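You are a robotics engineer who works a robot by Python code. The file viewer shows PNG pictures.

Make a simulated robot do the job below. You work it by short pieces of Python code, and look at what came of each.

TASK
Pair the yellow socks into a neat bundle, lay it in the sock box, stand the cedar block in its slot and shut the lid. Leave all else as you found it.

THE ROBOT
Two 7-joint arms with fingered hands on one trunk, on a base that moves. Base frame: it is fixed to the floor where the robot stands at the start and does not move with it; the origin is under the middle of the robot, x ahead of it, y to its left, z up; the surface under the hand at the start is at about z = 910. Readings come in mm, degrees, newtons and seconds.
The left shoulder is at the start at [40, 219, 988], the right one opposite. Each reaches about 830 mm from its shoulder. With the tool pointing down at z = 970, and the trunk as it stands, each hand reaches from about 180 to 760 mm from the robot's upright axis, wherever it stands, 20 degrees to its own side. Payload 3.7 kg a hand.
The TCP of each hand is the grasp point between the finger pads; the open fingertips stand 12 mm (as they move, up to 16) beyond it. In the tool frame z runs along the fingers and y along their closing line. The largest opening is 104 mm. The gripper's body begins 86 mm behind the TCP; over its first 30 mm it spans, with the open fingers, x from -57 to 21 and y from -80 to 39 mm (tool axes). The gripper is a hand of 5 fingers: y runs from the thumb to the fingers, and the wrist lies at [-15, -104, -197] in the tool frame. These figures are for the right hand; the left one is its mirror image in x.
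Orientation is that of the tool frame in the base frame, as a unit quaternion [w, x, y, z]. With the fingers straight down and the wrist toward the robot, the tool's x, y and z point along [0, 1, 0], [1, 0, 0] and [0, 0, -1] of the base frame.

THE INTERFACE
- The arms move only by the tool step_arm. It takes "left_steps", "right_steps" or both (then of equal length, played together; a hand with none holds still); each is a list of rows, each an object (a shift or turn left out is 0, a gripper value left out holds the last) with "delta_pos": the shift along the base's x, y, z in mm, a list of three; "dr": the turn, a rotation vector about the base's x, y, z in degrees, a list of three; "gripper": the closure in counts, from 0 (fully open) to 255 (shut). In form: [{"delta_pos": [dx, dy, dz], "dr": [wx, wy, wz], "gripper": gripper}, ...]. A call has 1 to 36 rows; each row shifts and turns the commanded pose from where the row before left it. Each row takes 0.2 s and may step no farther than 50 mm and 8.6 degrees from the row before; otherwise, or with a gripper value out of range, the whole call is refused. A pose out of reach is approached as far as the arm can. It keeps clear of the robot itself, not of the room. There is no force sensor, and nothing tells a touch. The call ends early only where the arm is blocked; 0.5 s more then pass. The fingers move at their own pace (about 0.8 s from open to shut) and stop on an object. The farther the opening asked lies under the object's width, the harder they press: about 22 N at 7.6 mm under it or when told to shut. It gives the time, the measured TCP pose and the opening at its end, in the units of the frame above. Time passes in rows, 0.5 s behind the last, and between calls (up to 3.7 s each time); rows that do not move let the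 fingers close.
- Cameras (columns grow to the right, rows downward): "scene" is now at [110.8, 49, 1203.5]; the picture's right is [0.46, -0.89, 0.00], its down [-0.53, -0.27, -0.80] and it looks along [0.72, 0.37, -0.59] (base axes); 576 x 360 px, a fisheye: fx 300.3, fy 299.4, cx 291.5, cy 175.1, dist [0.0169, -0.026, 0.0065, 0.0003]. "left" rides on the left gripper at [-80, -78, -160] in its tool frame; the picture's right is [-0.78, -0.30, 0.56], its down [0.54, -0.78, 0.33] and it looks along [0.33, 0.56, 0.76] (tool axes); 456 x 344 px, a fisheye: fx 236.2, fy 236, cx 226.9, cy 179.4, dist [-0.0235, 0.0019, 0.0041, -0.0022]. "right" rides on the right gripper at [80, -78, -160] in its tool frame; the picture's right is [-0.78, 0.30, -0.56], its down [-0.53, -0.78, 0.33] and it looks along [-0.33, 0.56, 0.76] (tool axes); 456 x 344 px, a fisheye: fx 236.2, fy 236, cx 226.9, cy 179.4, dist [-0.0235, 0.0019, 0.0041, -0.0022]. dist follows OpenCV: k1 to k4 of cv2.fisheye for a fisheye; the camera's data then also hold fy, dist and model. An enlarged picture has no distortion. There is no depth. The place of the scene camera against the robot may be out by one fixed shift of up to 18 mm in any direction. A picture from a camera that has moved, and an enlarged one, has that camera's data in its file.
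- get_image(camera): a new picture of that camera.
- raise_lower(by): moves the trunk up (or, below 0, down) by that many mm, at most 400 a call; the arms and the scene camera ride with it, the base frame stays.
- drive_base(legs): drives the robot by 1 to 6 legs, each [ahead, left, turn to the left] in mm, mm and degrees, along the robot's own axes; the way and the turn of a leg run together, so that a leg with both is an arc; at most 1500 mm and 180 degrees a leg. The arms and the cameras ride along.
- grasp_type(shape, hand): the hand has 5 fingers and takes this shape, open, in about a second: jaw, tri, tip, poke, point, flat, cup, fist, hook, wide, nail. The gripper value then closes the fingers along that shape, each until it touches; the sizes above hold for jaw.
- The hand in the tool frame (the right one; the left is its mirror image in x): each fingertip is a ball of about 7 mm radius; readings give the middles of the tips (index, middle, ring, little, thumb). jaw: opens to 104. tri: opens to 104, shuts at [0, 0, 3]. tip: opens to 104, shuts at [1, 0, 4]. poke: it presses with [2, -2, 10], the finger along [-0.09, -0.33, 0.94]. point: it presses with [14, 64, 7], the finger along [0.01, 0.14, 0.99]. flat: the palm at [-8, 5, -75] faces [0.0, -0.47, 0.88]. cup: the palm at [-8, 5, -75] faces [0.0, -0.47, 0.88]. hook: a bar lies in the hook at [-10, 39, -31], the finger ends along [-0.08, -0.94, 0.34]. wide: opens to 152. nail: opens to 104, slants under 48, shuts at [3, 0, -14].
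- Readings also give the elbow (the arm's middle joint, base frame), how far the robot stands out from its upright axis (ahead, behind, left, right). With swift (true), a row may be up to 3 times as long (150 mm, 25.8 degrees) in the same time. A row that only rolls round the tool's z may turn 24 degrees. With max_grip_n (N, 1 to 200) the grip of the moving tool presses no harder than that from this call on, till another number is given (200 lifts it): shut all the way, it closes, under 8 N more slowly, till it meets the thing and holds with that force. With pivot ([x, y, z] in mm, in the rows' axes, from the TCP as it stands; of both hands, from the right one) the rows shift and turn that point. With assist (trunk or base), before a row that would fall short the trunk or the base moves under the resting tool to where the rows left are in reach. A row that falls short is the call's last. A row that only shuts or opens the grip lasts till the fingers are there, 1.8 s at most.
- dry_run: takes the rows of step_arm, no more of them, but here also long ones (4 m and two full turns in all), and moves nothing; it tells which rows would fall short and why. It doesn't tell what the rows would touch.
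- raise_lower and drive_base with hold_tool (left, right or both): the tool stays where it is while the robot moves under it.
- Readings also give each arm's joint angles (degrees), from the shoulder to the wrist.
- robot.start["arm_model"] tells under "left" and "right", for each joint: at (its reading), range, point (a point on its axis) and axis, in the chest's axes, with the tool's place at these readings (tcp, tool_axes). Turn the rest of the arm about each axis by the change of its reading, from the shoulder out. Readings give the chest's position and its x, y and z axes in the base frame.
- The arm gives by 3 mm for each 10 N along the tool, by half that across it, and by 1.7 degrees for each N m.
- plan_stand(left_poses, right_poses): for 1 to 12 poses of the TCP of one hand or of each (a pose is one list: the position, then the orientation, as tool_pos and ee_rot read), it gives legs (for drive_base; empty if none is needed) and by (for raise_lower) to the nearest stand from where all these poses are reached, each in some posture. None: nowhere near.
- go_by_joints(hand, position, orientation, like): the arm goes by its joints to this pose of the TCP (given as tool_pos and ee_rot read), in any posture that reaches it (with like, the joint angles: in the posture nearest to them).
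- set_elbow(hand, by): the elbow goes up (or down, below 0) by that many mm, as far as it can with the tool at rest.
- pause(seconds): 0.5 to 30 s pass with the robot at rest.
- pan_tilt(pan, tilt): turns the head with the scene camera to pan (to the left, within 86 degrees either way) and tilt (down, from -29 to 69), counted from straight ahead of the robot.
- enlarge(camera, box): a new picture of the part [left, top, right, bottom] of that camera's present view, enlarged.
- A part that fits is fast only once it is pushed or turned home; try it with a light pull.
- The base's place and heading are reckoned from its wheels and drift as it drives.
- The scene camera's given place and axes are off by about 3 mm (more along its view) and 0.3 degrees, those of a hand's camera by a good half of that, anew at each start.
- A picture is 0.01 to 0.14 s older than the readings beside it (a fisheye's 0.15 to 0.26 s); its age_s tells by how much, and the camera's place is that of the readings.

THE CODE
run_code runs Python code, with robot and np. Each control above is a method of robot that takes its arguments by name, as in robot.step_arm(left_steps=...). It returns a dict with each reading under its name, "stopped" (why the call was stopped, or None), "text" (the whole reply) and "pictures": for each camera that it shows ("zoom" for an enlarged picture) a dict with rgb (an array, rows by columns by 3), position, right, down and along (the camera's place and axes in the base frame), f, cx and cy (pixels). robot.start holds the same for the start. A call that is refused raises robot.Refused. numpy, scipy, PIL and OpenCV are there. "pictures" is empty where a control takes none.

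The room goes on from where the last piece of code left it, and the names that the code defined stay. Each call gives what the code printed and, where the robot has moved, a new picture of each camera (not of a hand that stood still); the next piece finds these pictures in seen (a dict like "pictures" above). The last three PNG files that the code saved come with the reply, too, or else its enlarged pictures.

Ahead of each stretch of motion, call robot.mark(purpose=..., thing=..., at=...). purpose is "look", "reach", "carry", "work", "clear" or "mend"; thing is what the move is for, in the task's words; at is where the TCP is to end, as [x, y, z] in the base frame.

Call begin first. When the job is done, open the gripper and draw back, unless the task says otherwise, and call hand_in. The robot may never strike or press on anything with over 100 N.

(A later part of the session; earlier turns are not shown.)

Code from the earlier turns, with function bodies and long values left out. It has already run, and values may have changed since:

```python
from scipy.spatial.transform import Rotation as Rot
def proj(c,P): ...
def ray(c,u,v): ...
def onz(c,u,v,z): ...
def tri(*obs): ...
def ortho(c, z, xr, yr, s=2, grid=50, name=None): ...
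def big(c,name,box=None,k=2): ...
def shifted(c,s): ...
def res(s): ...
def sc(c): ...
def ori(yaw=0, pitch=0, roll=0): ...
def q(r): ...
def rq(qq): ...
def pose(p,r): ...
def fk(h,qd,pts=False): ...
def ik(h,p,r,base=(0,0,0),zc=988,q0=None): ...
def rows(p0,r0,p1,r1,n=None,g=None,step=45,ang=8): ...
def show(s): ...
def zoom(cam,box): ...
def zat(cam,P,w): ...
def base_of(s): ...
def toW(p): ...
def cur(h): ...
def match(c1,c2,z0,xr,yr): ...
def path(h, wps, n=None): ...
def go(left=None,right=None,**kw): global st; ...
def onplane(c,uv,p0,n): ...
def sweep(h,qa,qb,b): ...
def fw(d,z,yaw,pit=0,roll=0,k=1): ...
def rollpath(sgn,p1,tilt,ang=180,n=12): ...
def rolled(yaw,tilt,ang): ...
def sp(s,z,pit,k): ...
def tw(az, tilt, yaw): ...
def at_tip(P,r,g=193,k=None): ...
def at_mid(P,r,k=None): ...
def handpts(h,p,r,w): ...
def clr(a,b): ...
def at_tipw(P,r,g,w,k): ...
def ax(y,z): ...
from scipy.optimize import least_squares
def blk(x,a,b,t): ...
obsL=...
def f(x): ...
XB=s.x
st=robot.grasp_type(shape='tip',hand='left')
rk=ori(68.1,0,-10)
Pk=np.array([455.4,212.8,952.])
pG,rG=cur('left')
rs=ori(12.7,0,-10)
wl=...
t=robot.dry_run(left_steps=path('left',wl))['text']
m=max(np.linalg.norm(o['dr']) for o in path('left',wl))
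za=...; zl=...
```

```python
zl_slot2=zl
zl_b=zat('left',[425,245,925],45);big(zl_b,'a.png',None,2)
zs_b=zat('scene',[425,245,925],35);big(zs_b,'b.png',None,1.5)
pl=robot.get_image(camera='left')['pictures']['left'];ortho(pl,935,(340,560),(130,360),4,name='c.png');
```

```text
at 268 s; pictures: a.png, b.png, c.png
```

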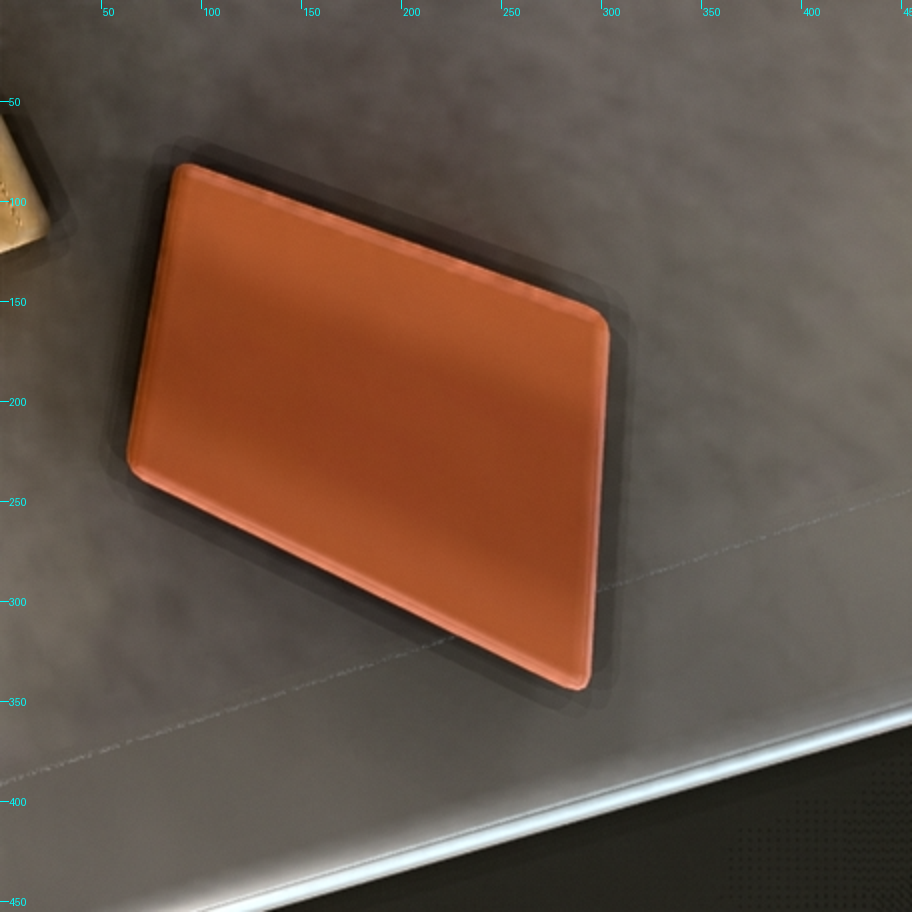

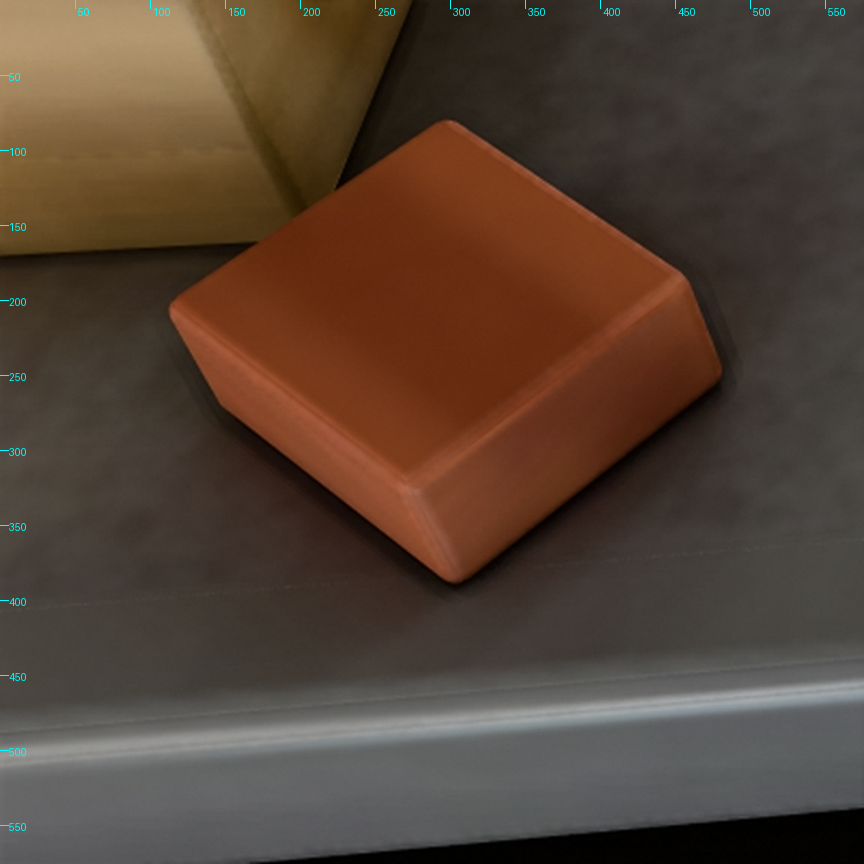

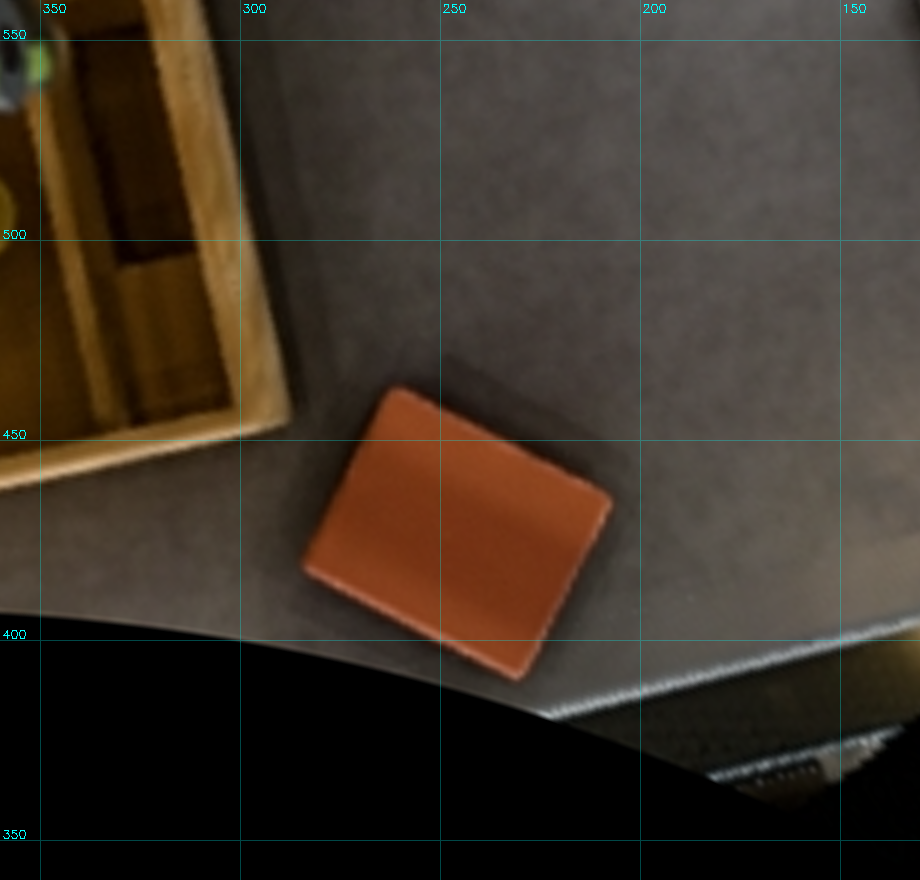

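```python
obsL=[((1,1,1),(87,79)),((-1,1,1),(305,156)),((-1,-1,1),(294,347)),((1,-1,1),(63,237))]
obsS=[((1,-1,1),(110,205)),((1,1,1),(299,78)),((-1,1,1),(458,183)),((-1,-1,1),(275,324)),((1,-1,0),(147,270)),((-1,-1,0),(304,392)),((-1,1,0),(483,251))]
cS=sc(zs_b)
def f(x):
    r=[]
    for k,uv in obsL:r+=list(proj(zl_b,blk(x,*k))-uv)
    for k,uv in obsS:r+=list(proj(cS,blk(x,*k)+x[7:10])-uv)
    return np.array(r+[(x[6]-911)*2]+list(x[7:10]*0.7))
s=least_squares(f,[427,245,62,61,50,24,911,0,0,0]);np.set_printoptions(suppress=True);print(s.x.round(1),np.abs(s.fun).max().round(1));XB=s.x
B,ZC=base_of(st);q0=st['left_joint angles']
for t in np.linspace(0,1,7):
    P=np.array([526,328,1040])*(1-t)+np.array([411,254,990])*t;r=ori(12.7-130*t,0,-48+90*t)
    q_,e=ik('left',P,r,B,ZC,q0);q0=q_;print(round(t,2),q_,e)
print(ik('left',(411,254,927),ori(-117.5,0,42),B,ZC,q0))
robot.mark(purpose='mend',thing='cedar block: pick it up again',at=[411,254,927])
st=robot.grasp_type(shape='tri',hand='left');print(st['left_fingertips'],st['left_grip_width'])
```

```text
[426.5 245.6  63.3  61.5  50.8  24.  911.5   0.1   4.1  -1.5] 3.2
0.0 [ 99.  65. -87.  92. 117. -47.  35.] 0.0
0.17 [100.  58. -85.  84. 121. -64.  11.] 0.0
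0.33 [102.  54. -84.  83. 120. -73.  -9.] 0.0
0.5 [102.  54. -82.  90. 117. -75. -28.] 0.0
0.67 [ 99.  58. -79. 100. 117. -73. -49.] 0.0
0.83 [ 93.  64. -74. 107. 122. -70. -76.] 0.0
1.0 [  84.   68.  -69.  109.  134.  -70. -109.] 0.0
(array([  76.,   69.,  -73.,  110.,  131.,  -64., -116.]), 0.0)
[[-5.4, 54.0, 4.6], [9.5, 50.6, 3.7], [24.4, -7.0, -56.2], [36.2, -7.6, -63.3], [-0.1, -57.5, 1.4]] 93.2
at 268 s; pictures: scene, left
```

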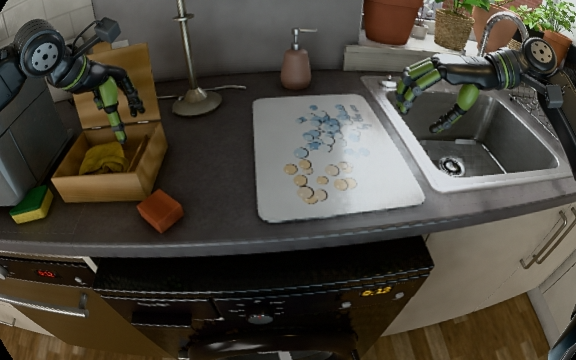

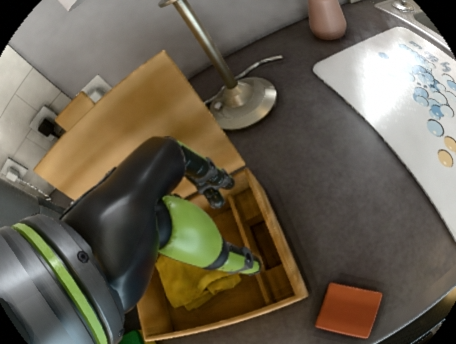

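```python
yb=XB[2]-180;ra=ori(yb,0,42)
nb=np.array([np.cos(np.radians(XB[2]+90)),np.sin(np.radians(XB[2]+90)),0]);lb=np.array([np.cos(np.radians(XB[2])),np.sin(np.radians(XB[2])),0])
Pb=np.array([XB[0],XB[1],926.5])+17*nb;print(Pb)
wl=[((478,290,1040),ori(-40,0,10),55,8),((425,255,1010),ori(-95,0,33),55,8),(Pb+[0,0,32],ra,55,4)]
t=robot.dry_run(left_steps=path('left',wl))['text'];print(t)
m=max(np.linalg.norm(o['dr']) for o in path('left',wl));print(m)
if 'every row' in t and m<8.55:
    robot.mark(purpose='mend',thing='cedar block: pick it up again',at=Pb.round().tolist())
    go(left=wl);print(st['left_fingertips'])
    p,r=cur('left');print((p+r.apply(st['left_fingertips'])).round(1))
    zl=zat('left',[425,250,935],90);big(zl,'a.png',None,2)
    za=zat('scene',[425,255,945],55);big(za,'b.png',None,1.5)
    zr=zat('right',[425,255,945],30);big(zr,'c.png',None,2)
    for k in [(1,1,1),(-1,1,1),(-1,-1,1),(1,-1,1),(1,-1,0),(-1,-1,0)]: print(k,proj(zl,blk(XB,*k)).round())
```

```text
[411.29580752 253.23137569 926.5       ]
every row is in reach
left fingertips at the last pose, as now bent (base frame): [[385.0, 206.0, 951.0], [396.0, 200.0, 962.0], [399.0, 268.0, 1018.0], [403.0, 267.0, 1030.0], [440.0, 306.0, 958.0]]
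7.408437331988575
stopped None t 273.0
left [414.8, 255.0, 959.2] yaw,-pitch,roll [-116.8    0.2   42.1] w 83.5 [87.4, 69.8, -79.4, 109.9, 134.6, -64.1, -113.2]
[[-8.3, 48.4, 3.8], [8.4, 48.3, 4.5], [25.3, -7.0, -54.4], [35.7, -7.0, -62.0], [0.7, -49.0, 2.6]]
[[ 389.8  213.5  950.7]
 [ 401.3  207.7  961.4]
 [ 402.1  269.1 1016.5]
 [ 404.4  267.9 1029.2]
 [ 438.9  297.7  957.9]]
(1, 1, 1) [212. 284.]
(-1, 1, 1) [168. 167.]
(-1, -1, 1) [194. 107.]
(1, -1, 1) [252. 237.]
(1, -1, 0) [306. 224.]
(-1, -1, 0) [242. 100.]
at 273 s; pictures: scene, left, a.png, b.png, c.png
```

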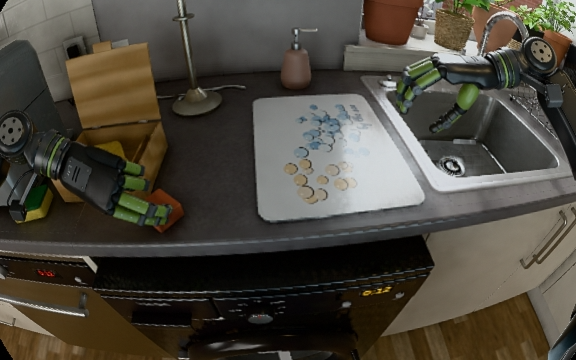

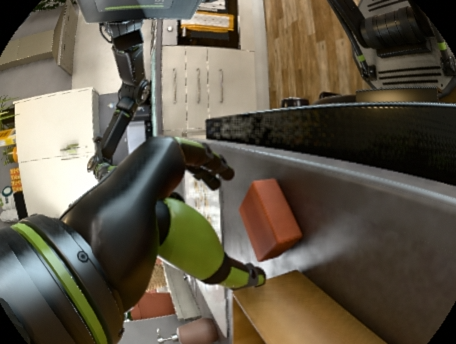

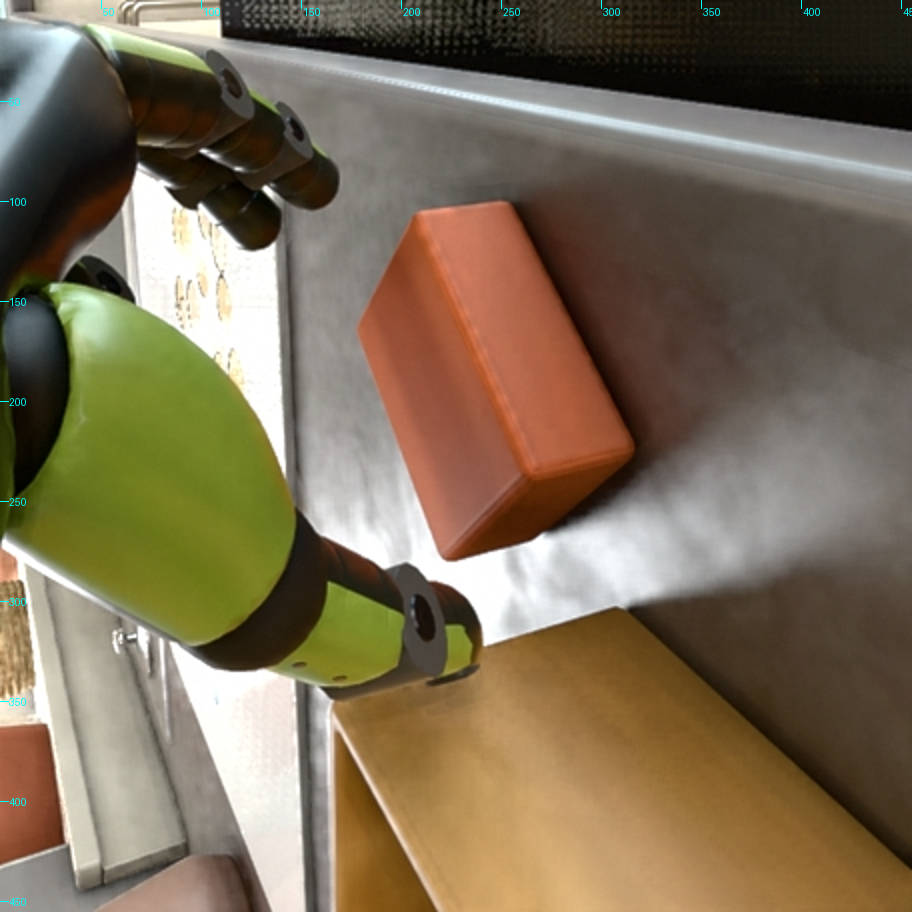

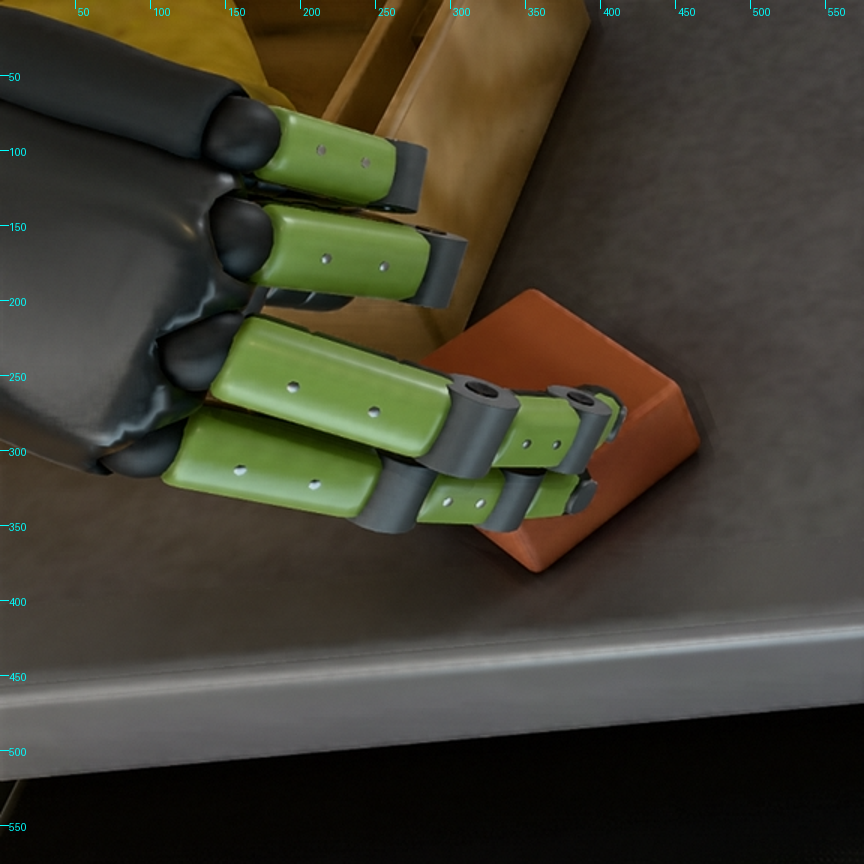

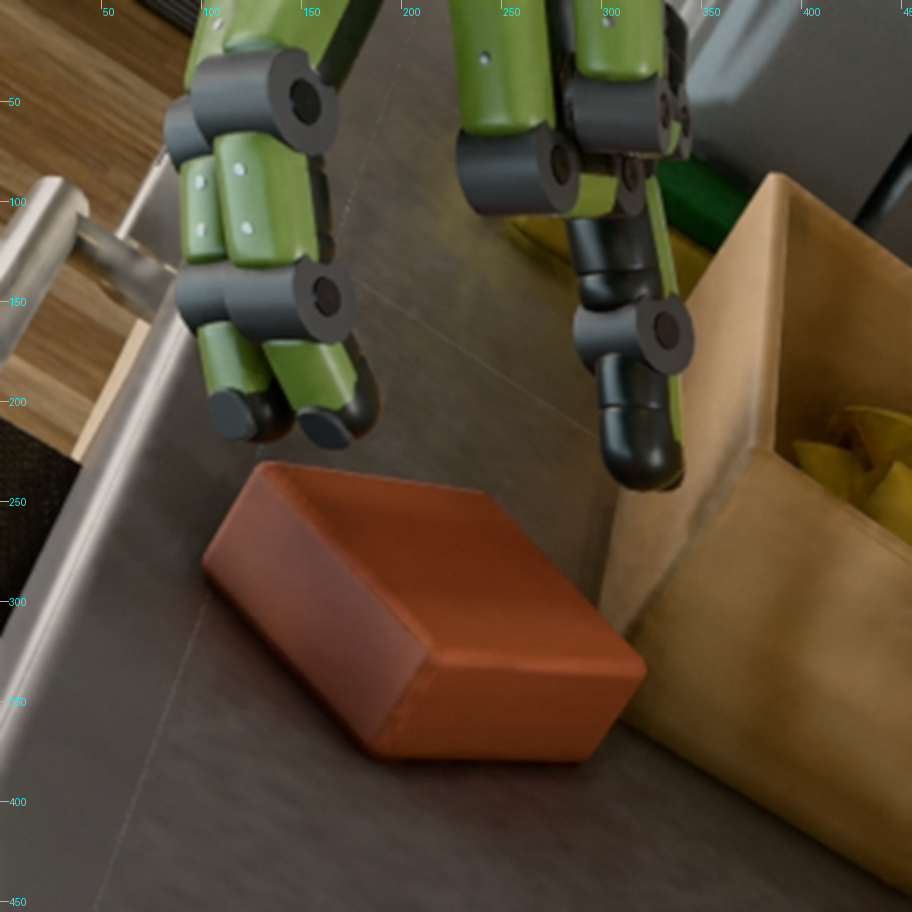

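```python
obs=[((1,1,1),(222,282)),((-1,1,1),(177,165)),((-1,-1,1),(207,104)),((1,-1,1),(264,238)),((1,-1,0),(319,226)),((-1,-1,0),(255,99))]
def f(x):
    X=[x[0],x[1],x[2],61.2,50.5,24.2,x[3]]
    return np.concatenate([proj(zl,blk(X,*k))-uv for k,uv in obs])
s=least_squares(f,[426,245,63,911]);print(s.x.round(1),s.fun.round(1))
p,r=cur('left');T=p+r.apply(st['left_fingertips'])
print([proj(zl,t).round() for t in T[[0,1,4]]])
print('scene',[proj(sc(za),t).round() for t in T[[0,1]]],[proj(sc(za),blk(XB,*k)).round() for k in [(1,1,1),(-1,1,1),(-1,1,0),(-1,-1,0)]])
print('right',[proj(zr,t).round() for t in T[[0,1,4]]],[proj(zr,blk(XB,*k)).round() for k in [(1,1,1),(-1,1,1),(-1,-1,1),(1,-1,1),(-1,1,0),(-1,-1,0),(1,1,0)]])
```

```text
[424.6 248.6  61.8 907.7] [-0.5 -0.   0.3 -1.1 -1.   1.3  1.3  0.6  0.4 -0.9 -0.8 -0.1]
[array([149.,  95.]), array([122., 115.]), array([209., 323.])]
scene [array([379., 320.]), array([401., 276.])] [array([364., 189.]), array([464., 254.]), array([479., 295.]), array([370., 382.])]
right [array([132., 199.]), array([171., 200.]), array([326., 224.])] [array([325., 330.]), array([220., 324.]), array([129., 225.]), array([242., 241.]), array([187., 375.]), array([ 98., 278.]), array([293., 377.])]
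at 273 s; pictures: none, as the robot has not moved
```

```python
ra=ori(-117.6,0,42);Pb=np.array([411.3,255.4,927.3])
robot.mark(purpose='mend',thing='cedar block: pick it up again',at=Pb.round().tolist())
go(left=[(Pb+[0,0,10],ra,62,2),(Pb,ra,62,2)])
p,r=cur('left');print((p+r.apply(st['left_fingertips'])).round(1))
zl=zat('left',[425,250,925],90);big(zl,'a.png',None,2)
zr=zat('right',[425,250,930],25);big(zr,'c.png',None,2)
za=zat('scene',[420,240,930],40);big(za,'b.png',None,1.5)
```

```text
stopped None t 274.3
left [409.3, 253.8, 926.0] yaw,-pitch,roll [-117.3   -0.    41.5] w 78.7 [83.2, 70.4, -80.4, 110.9, 133.4, -61.7, -116.4]
[[385.1 214.9 918.7]
 [396.1 207.7 929.1]
 [397.4 267.9 983.5]
 [401.2 267.6 996.3]
 [432.6 295.6 924.1]]
at 274 s; pictures: scene, left, a.png, c.png, b.png
```

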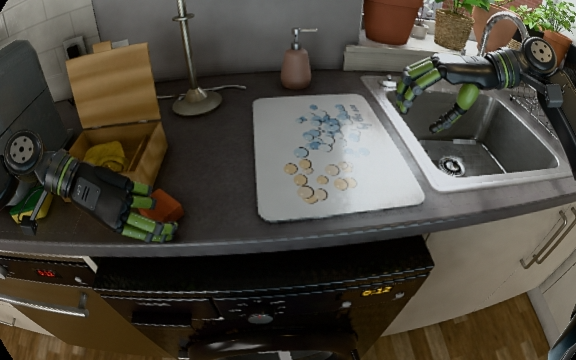

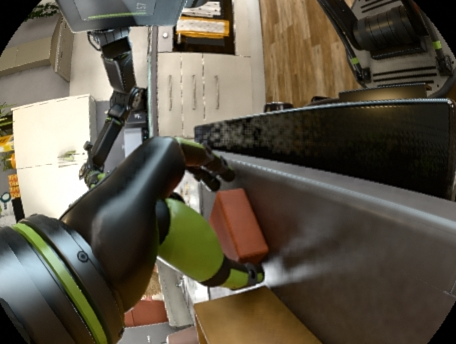

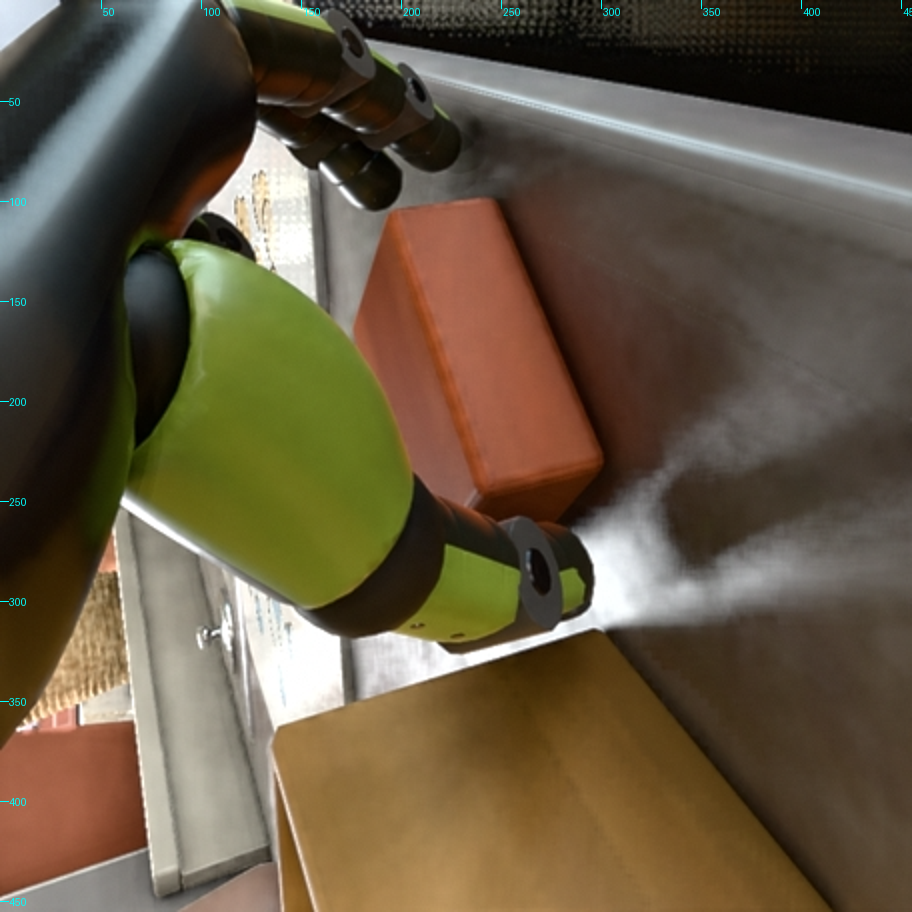

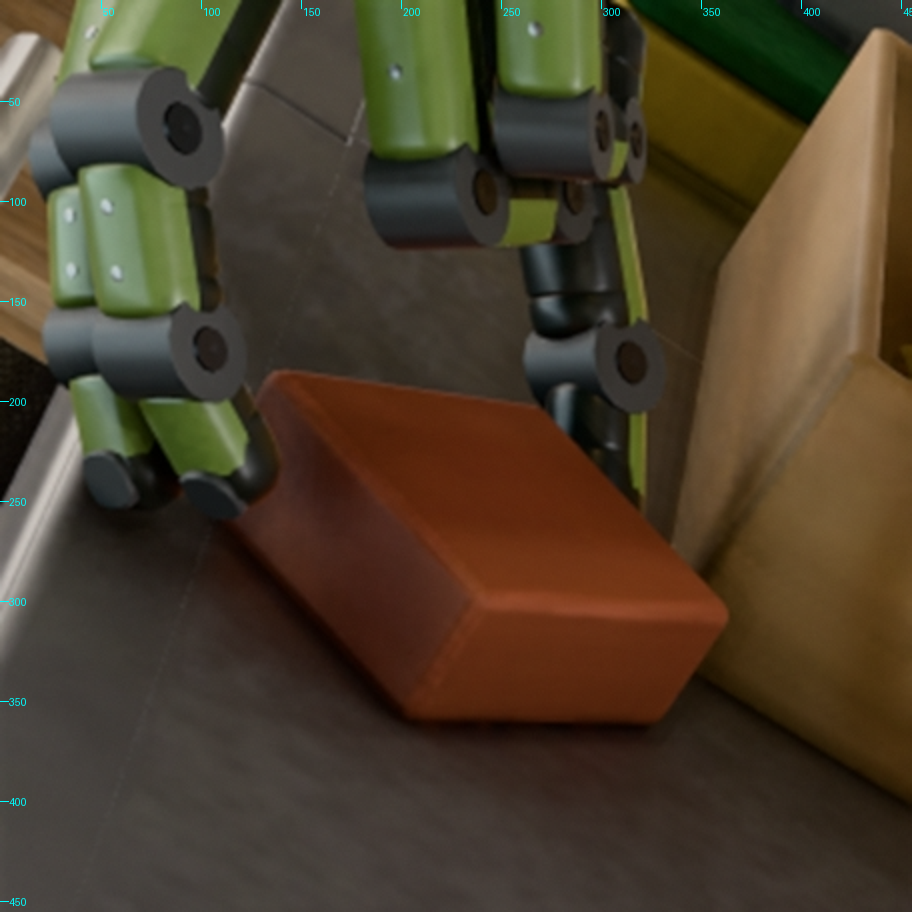

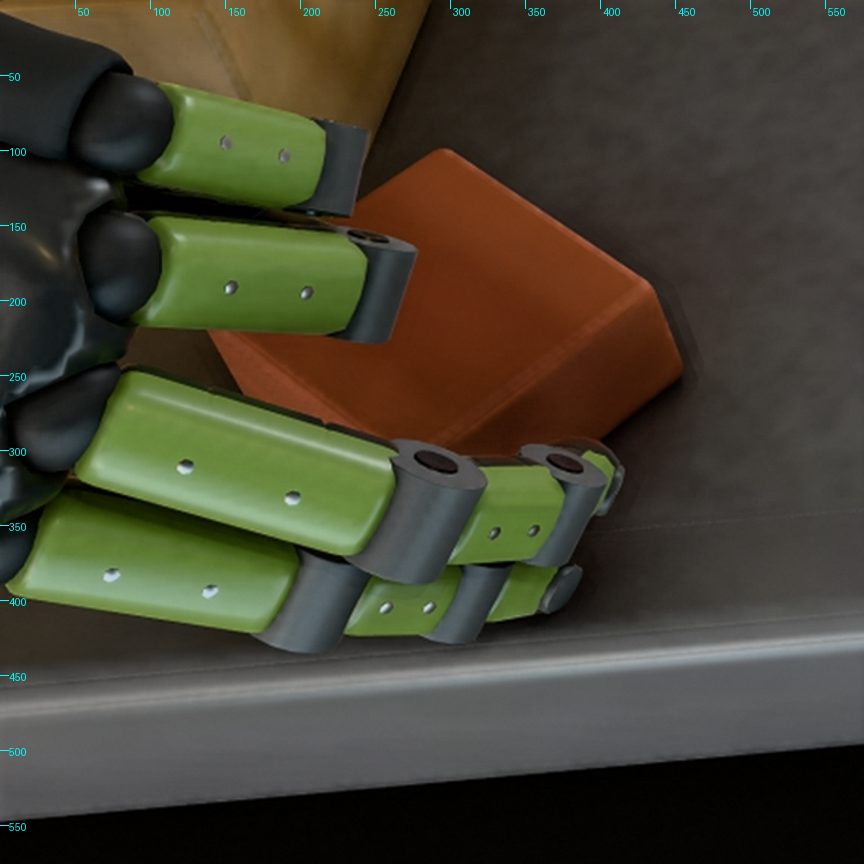

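```python
Pb=np.array([412.2,254.8,926.5])
go(left=[(Pb,ra,62,1),(Pb,ra,255,1)],max_grip_n=10)
print(st['left_fingertips'])
pG,rG=cur('left')
go(left=[(pG+[1,0,12],rG,255,2),(pG+[1,0,12],rG,255,2)])
print(st['left_fingertips'])
zl=zat('left',[425,250,937],90);big(zl,'a.png',None,2)
zr=zat('right',[425,250,940],25);big(zr,'c.png',None,2)
```

```text
stopped None t 276.4
left [410.4, 254.9, 928.5] yaw,-pitch,roll [-117.7    0.1   42. ] w 57.7 [83.1, 70.0, -80.1, 110.1, 133.5, -62.2, -117.2]
[[-8.0, 35.9, 3.9], [9.1, 35.7, 4.2], [25.2, -7.4, -62.4], [35.8, -6.8, -67.8], [0.0, -37.7, 2.9]]
stopped None t 277.3
left [415.0, 254.3, 938.8] yaw,-pitch,roll [-117.7   -0.    42.5] w 57.7 [85.9, 69.8, -81.6, 109.6, 135.0, -62.6, -117.2]
[[-8.0, 35.9, 3.9], [9.1, 35.7, 4.2], [25.3, -5.3, -65.6], [37.6, -6.1, -71.1], [-1.3, -38.0, 2.9]]
at 277 s; pictures: scene, left, a.png, c.png
```

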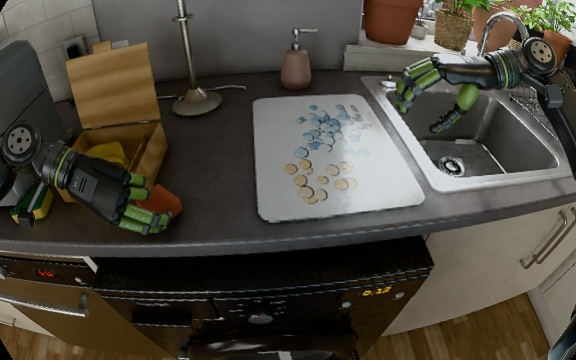

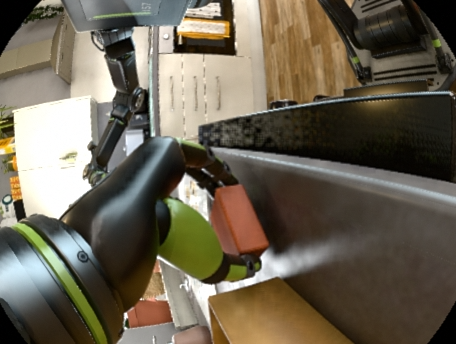

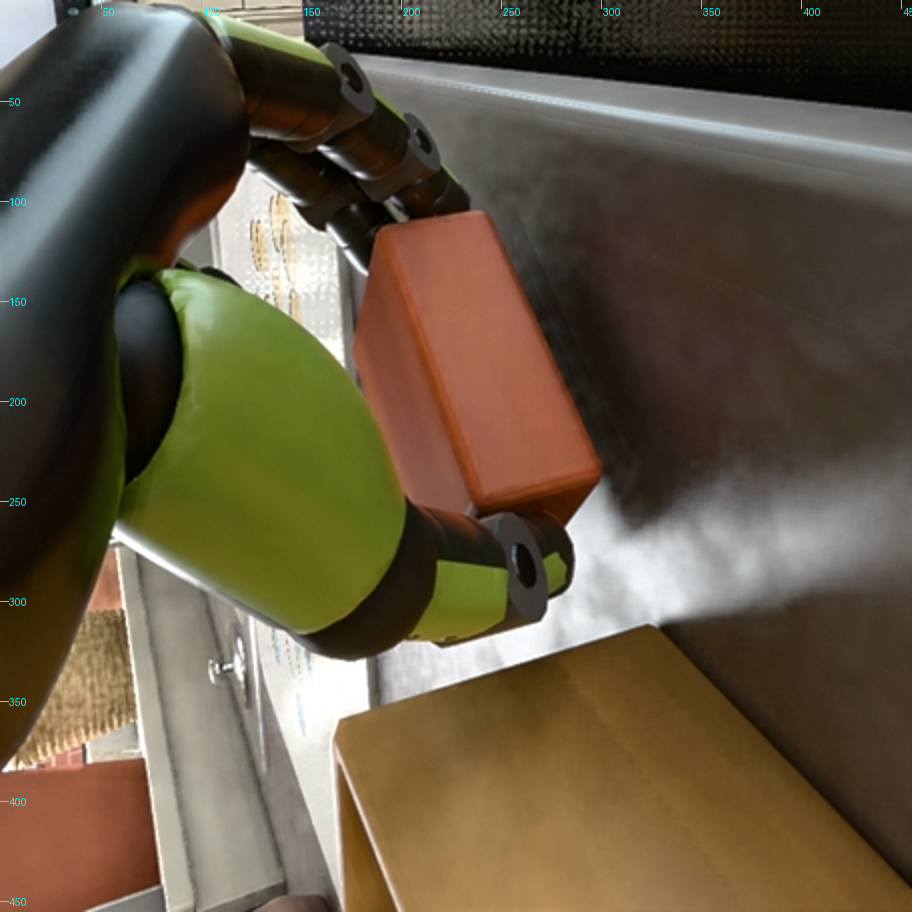

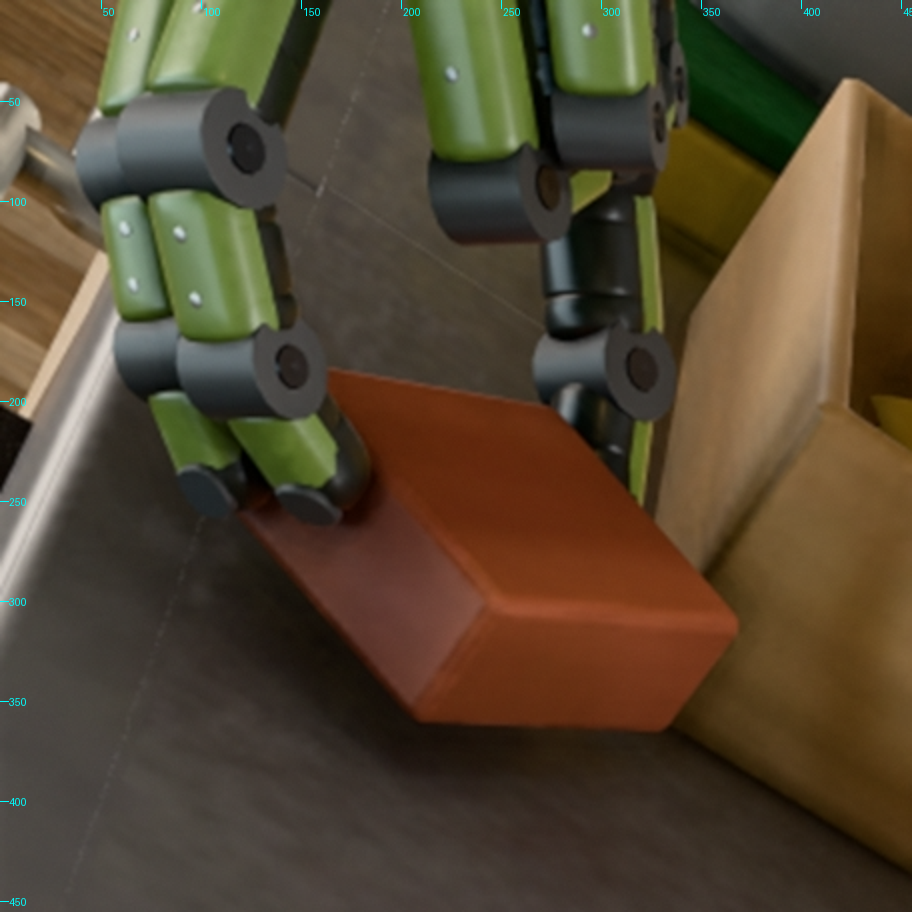

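```python
def rt(t): return ori(-117.7+130.4*t,0,42.2-90*t)
wl=[((428,234,972),rt(0.03),255,3),((455,215,1000),rt(0.35),255,7),((485,235,1025),rt(0.68),255,7),((512,290,1040),rt(0.92),255,5),((525,328,1032),rt(1),255,3)]
t=robot.dry_run(left_steps=path('left',wl))['text'];print(t)
m=max(np.linalg.norm(o['dr']) for o in path('left',wl));print(m)
if 'every row' in t and m<8.55:
    robot.mark(purpose='carry',thing='cedar block',at=[526,330,968])
    go(left=wl);print(st['left_fingertips'])
    zl=zat('left',[526,328,985],95);big(zl,'a.png',None,2.5)
    za=zat('scene',[526,328,990],45);big(za,'b.png',None,2)
    zr=zat('right',[526,328,995],30);big(zr,'c.png',None,2)
```

```text
every row is in reach
left fingertips at the last pose, as now bent (base frame): [[560.0, 329.0, 1037.0], [557.0, 340.0, 1024.0], [504.0, 391.0, 1058.0], [500.0, 403.0, 1054.0], [487.0, 318.0, 1032.0]]
7.574468522711541
stopped None t 282.7
left [521.7, 329.3, 1032.9] yaw,-pitch,roll [ 12.8   0.1 -47.9] w 57.1 [108.8, 65.9, -100.6, 93.5, 121.8, -42.5, 33.1]
[[-9.4, 35.3, 4.2], [9.1, 35.7, 4.2], [24.8, -4.4, -65.1], [37.6, -6.1, -71.1], [-1.0, -36.9, 3.1]]
at 283 s; pictures: scene, left, a.png, b.png, c.png
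```

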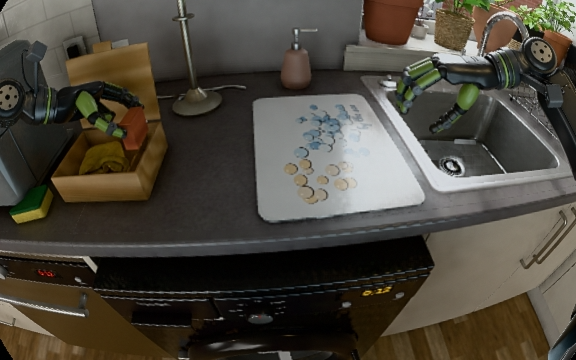

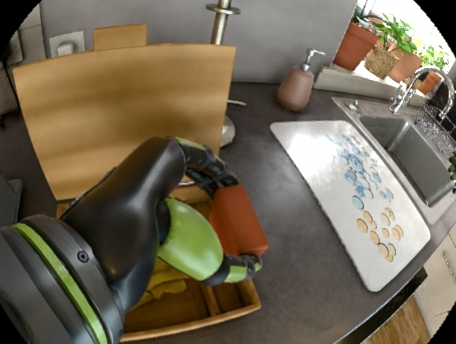

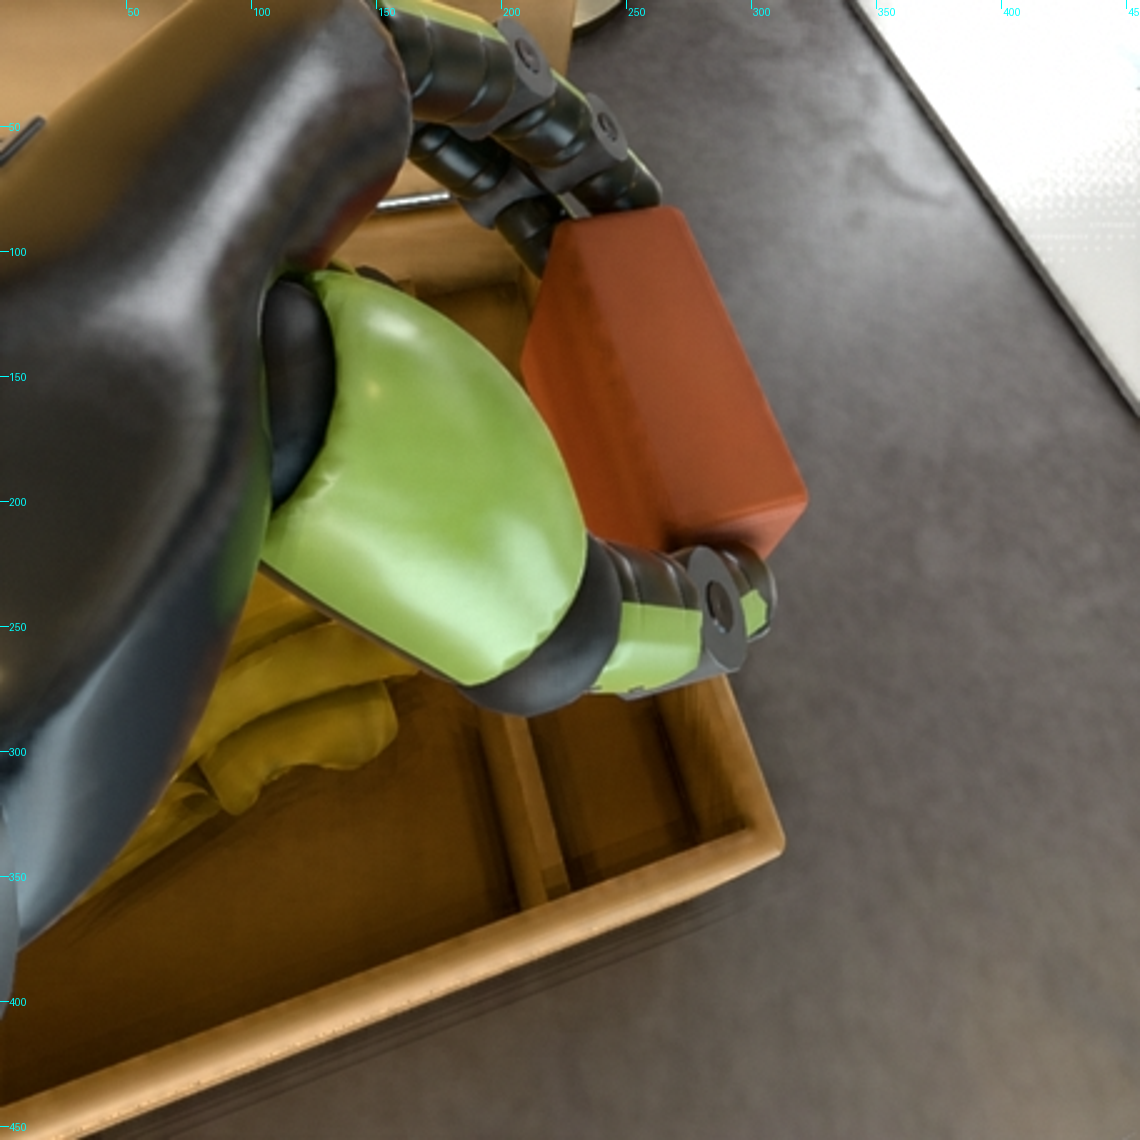

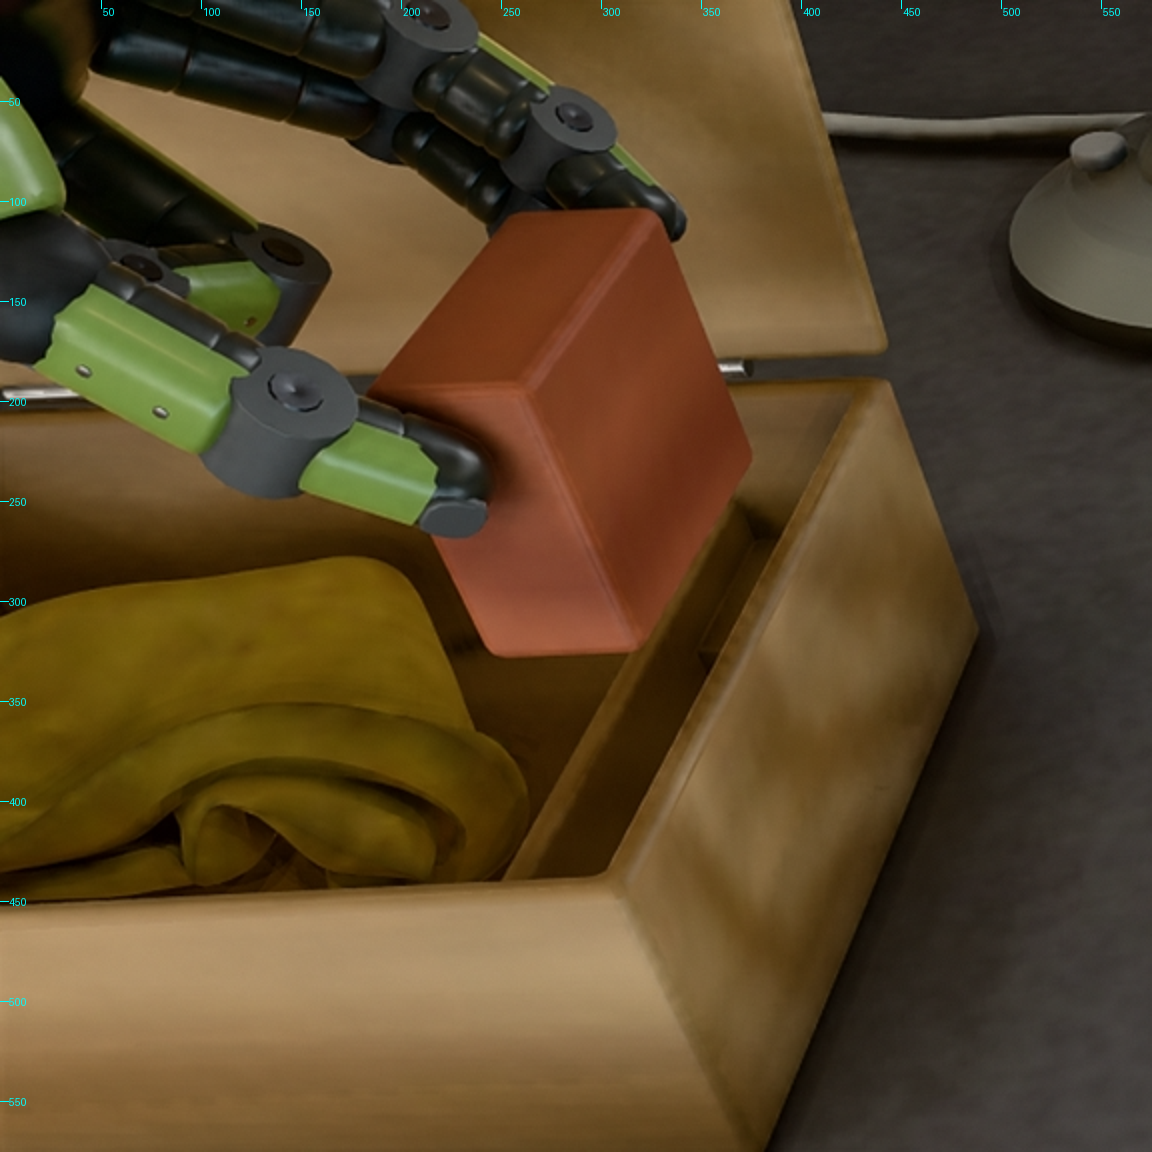

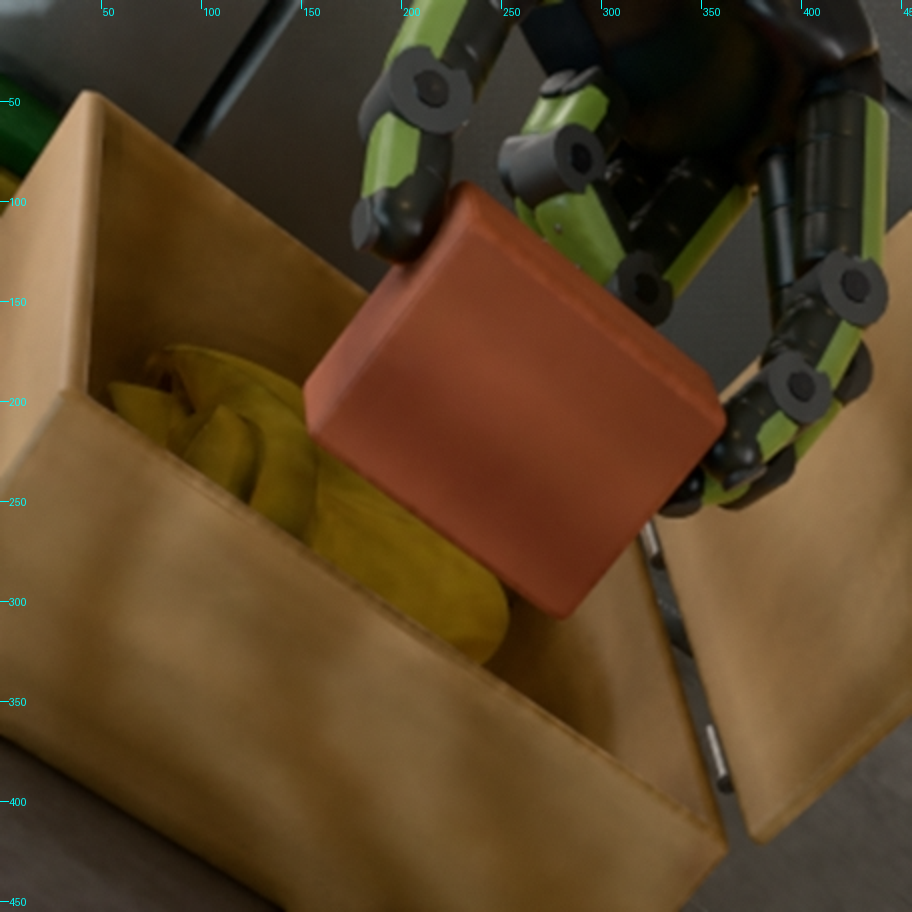

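```python
def bp(x,a,b,t): # a=+1 far end, b=+1 right side, t=+1 top
    R=Rot.from_euler('ZYX',x[3:6],degrees=True);return x[:3]+R.apply([a*30.6,-b*12.1,t*25.2])
def bx(y,a,b,z): # box frame: origin FR outer corner
    R=Rot.from_euler('z',y[2],degrees=True);return np.array([y[0],y[1],0])+R.apply([a,b,0])+[0,0,z]
def fitblock(views,x0):
    def f(v):
        x=v[:6];y=v[6:9];Lx,Ly,wt,zr_=v[9:13];r=[]
        K=dict(FRo=(0,0,zr_),FRi=(wt,wt,zr_),BRo=(Lx,0,zr_),BRi=(Lx-wt,wt,zr_),FLo=(0,Ly,zr_),BRb=(Lx,0,911),FRb=(0,0,911),BLo=(Lx,Ly,zr_))
        for i,(c,ob,ox) in enumerate(views):
            d=v[13+3*i:16+3*i]
            for k,uv in ob:r+=list(proj(c,bp(x,*k)+d)-uv)
            for k,uv in ox:r+=list(proj(c,bx(y,*K[k])+d)-uv)
            r+=list(d*0.5)
        return np.array(r+[(Lx-153)*.5,(Ly-197)*.3,(wt-5.5),(zr_-975.5)*.5])
    s=least_squares(f,list(x0)+[456.7,291.3,12.7,153,197,5.5,975.5]+[0]*3*len(views))
    v=s.x;print('blk',v[:6].round(1),'box',v[6:13].round(1),'sh',v[13:].round(1),'res',np.abs(s.fun).max().round(1))
    loc=Rot.from_euler('z',-v[8],degrees=True).apply(v[:3]-[v[6],v[7],0]);print('block in box frame',loc.round(1),'yaw diff',round(v[3]-v[8],1))
    return v
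VS=(sc(za),[((-1,1,1),(263,193)),((1,1,1),(328,104)),((1,-1,1),(255,106)),((-1,-1,1),(182,195)),((-1,1,-1),(321,326)),((1,1,-1),(377,229)),((-1,-1,-1),(246,330))],[('FRi',(304,437)),('BRo',(444,189)),('BRb',(490,316))])
VR=(zr,[((-1,1,1),(236,106)),((-1,-1,1),(231,89)),((1,1,1),(364,212)),((1,-1,1),(357,189)),((-1,1,-1),(152,212)),((-1,-1,-1),(151,192)),((1,1,-1),(283,311))],[('FRi',(44,196)),('BRo',(363,426)),('FLo',(43,44))])
VL=(zl,[((1,1,1),(272,83)),((1,-1,1),(222,90)),((-1,1,1),(324,199)),((1,-1,-1),(208,148))],[('FRo',(315,341)),('FRi',(299,331))])
v=fitblock([VS,VR,VL],[522,329,1017,12.7,0,0])
R_=Rot.from_euler('z',-12.7,degrees=True)
for n,P in dict(slot=(525.8,328.4),wall=(459,298),div=(456,327.9),sF=(493.2,321.5),sB=(558,337)).items(): print(n,R_.apply([P[0]-456.7,P[1]-291.3,0]).round(1))
```

```text
blk [ 521.   322.4 1017.3   13.2    1.7    0.1] box [454.9 290.9  12.7 157.7 194.8   5.1 974.1] sh [-2.1  1.4  0.3 -0.3 -2.2 -1.5  2.5  0.8 -1.5] res 3.6
block in box frame [  71.4   16.1 1017.3] yaw diff 0.5
slot [75.6 21.   0. ]
wall [3.7 6.  0. ]
div [ 7.4 35.9  0. ]
sF [42.2 21.4  0. ]
sB [108.9  22.3   0. ]
at 283 s; pictures: none, as the robot has not moved
```

```python
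p,r=cur('left');Rb=Rot.from_euler('z',12.7,degrees=True)
r2=Rot.from_rotvec(Rb.apply([0,-1.2,-0.4]),degrees=True)*r
P1=p+Rb.apply([6.7,4.8,0])
go(left=[(P1+[0,0,-8],r2,255,2),(P1+[0,0,-34],r2,255,3)])
zl=zat('left',[526,328,965],95);big(zl,'a.png',None,2)
za=zat('scene',[526,328,975],45);big(za,'b.png',None,2)
zr=zat('right',[526,328,985],30);big(zr,'c.png',None,2)
print(P1,st['left_fingertips'])
```

```text
stopped None t 284.2
left [527.1, 335.3, 998.8] yaw,-pitch,roll [ 12.3  -1.2 -47.9] w 57.1 [103.1, 66.1, -99.7, 92.9, 123.0, -38.3, 27.4]
[ 527.18081966  335.45553538 1032.9       ] [[-9.4, 35.3, 4.2], [9.1, 35.7, 4.2], [24.8, -4.4, -65.1], [37.6, -6.1, -71.1], [-1.0, -36.9, 3.1]]
at 284 s; pictures: scene, left, a.png, b.png, c.png
```

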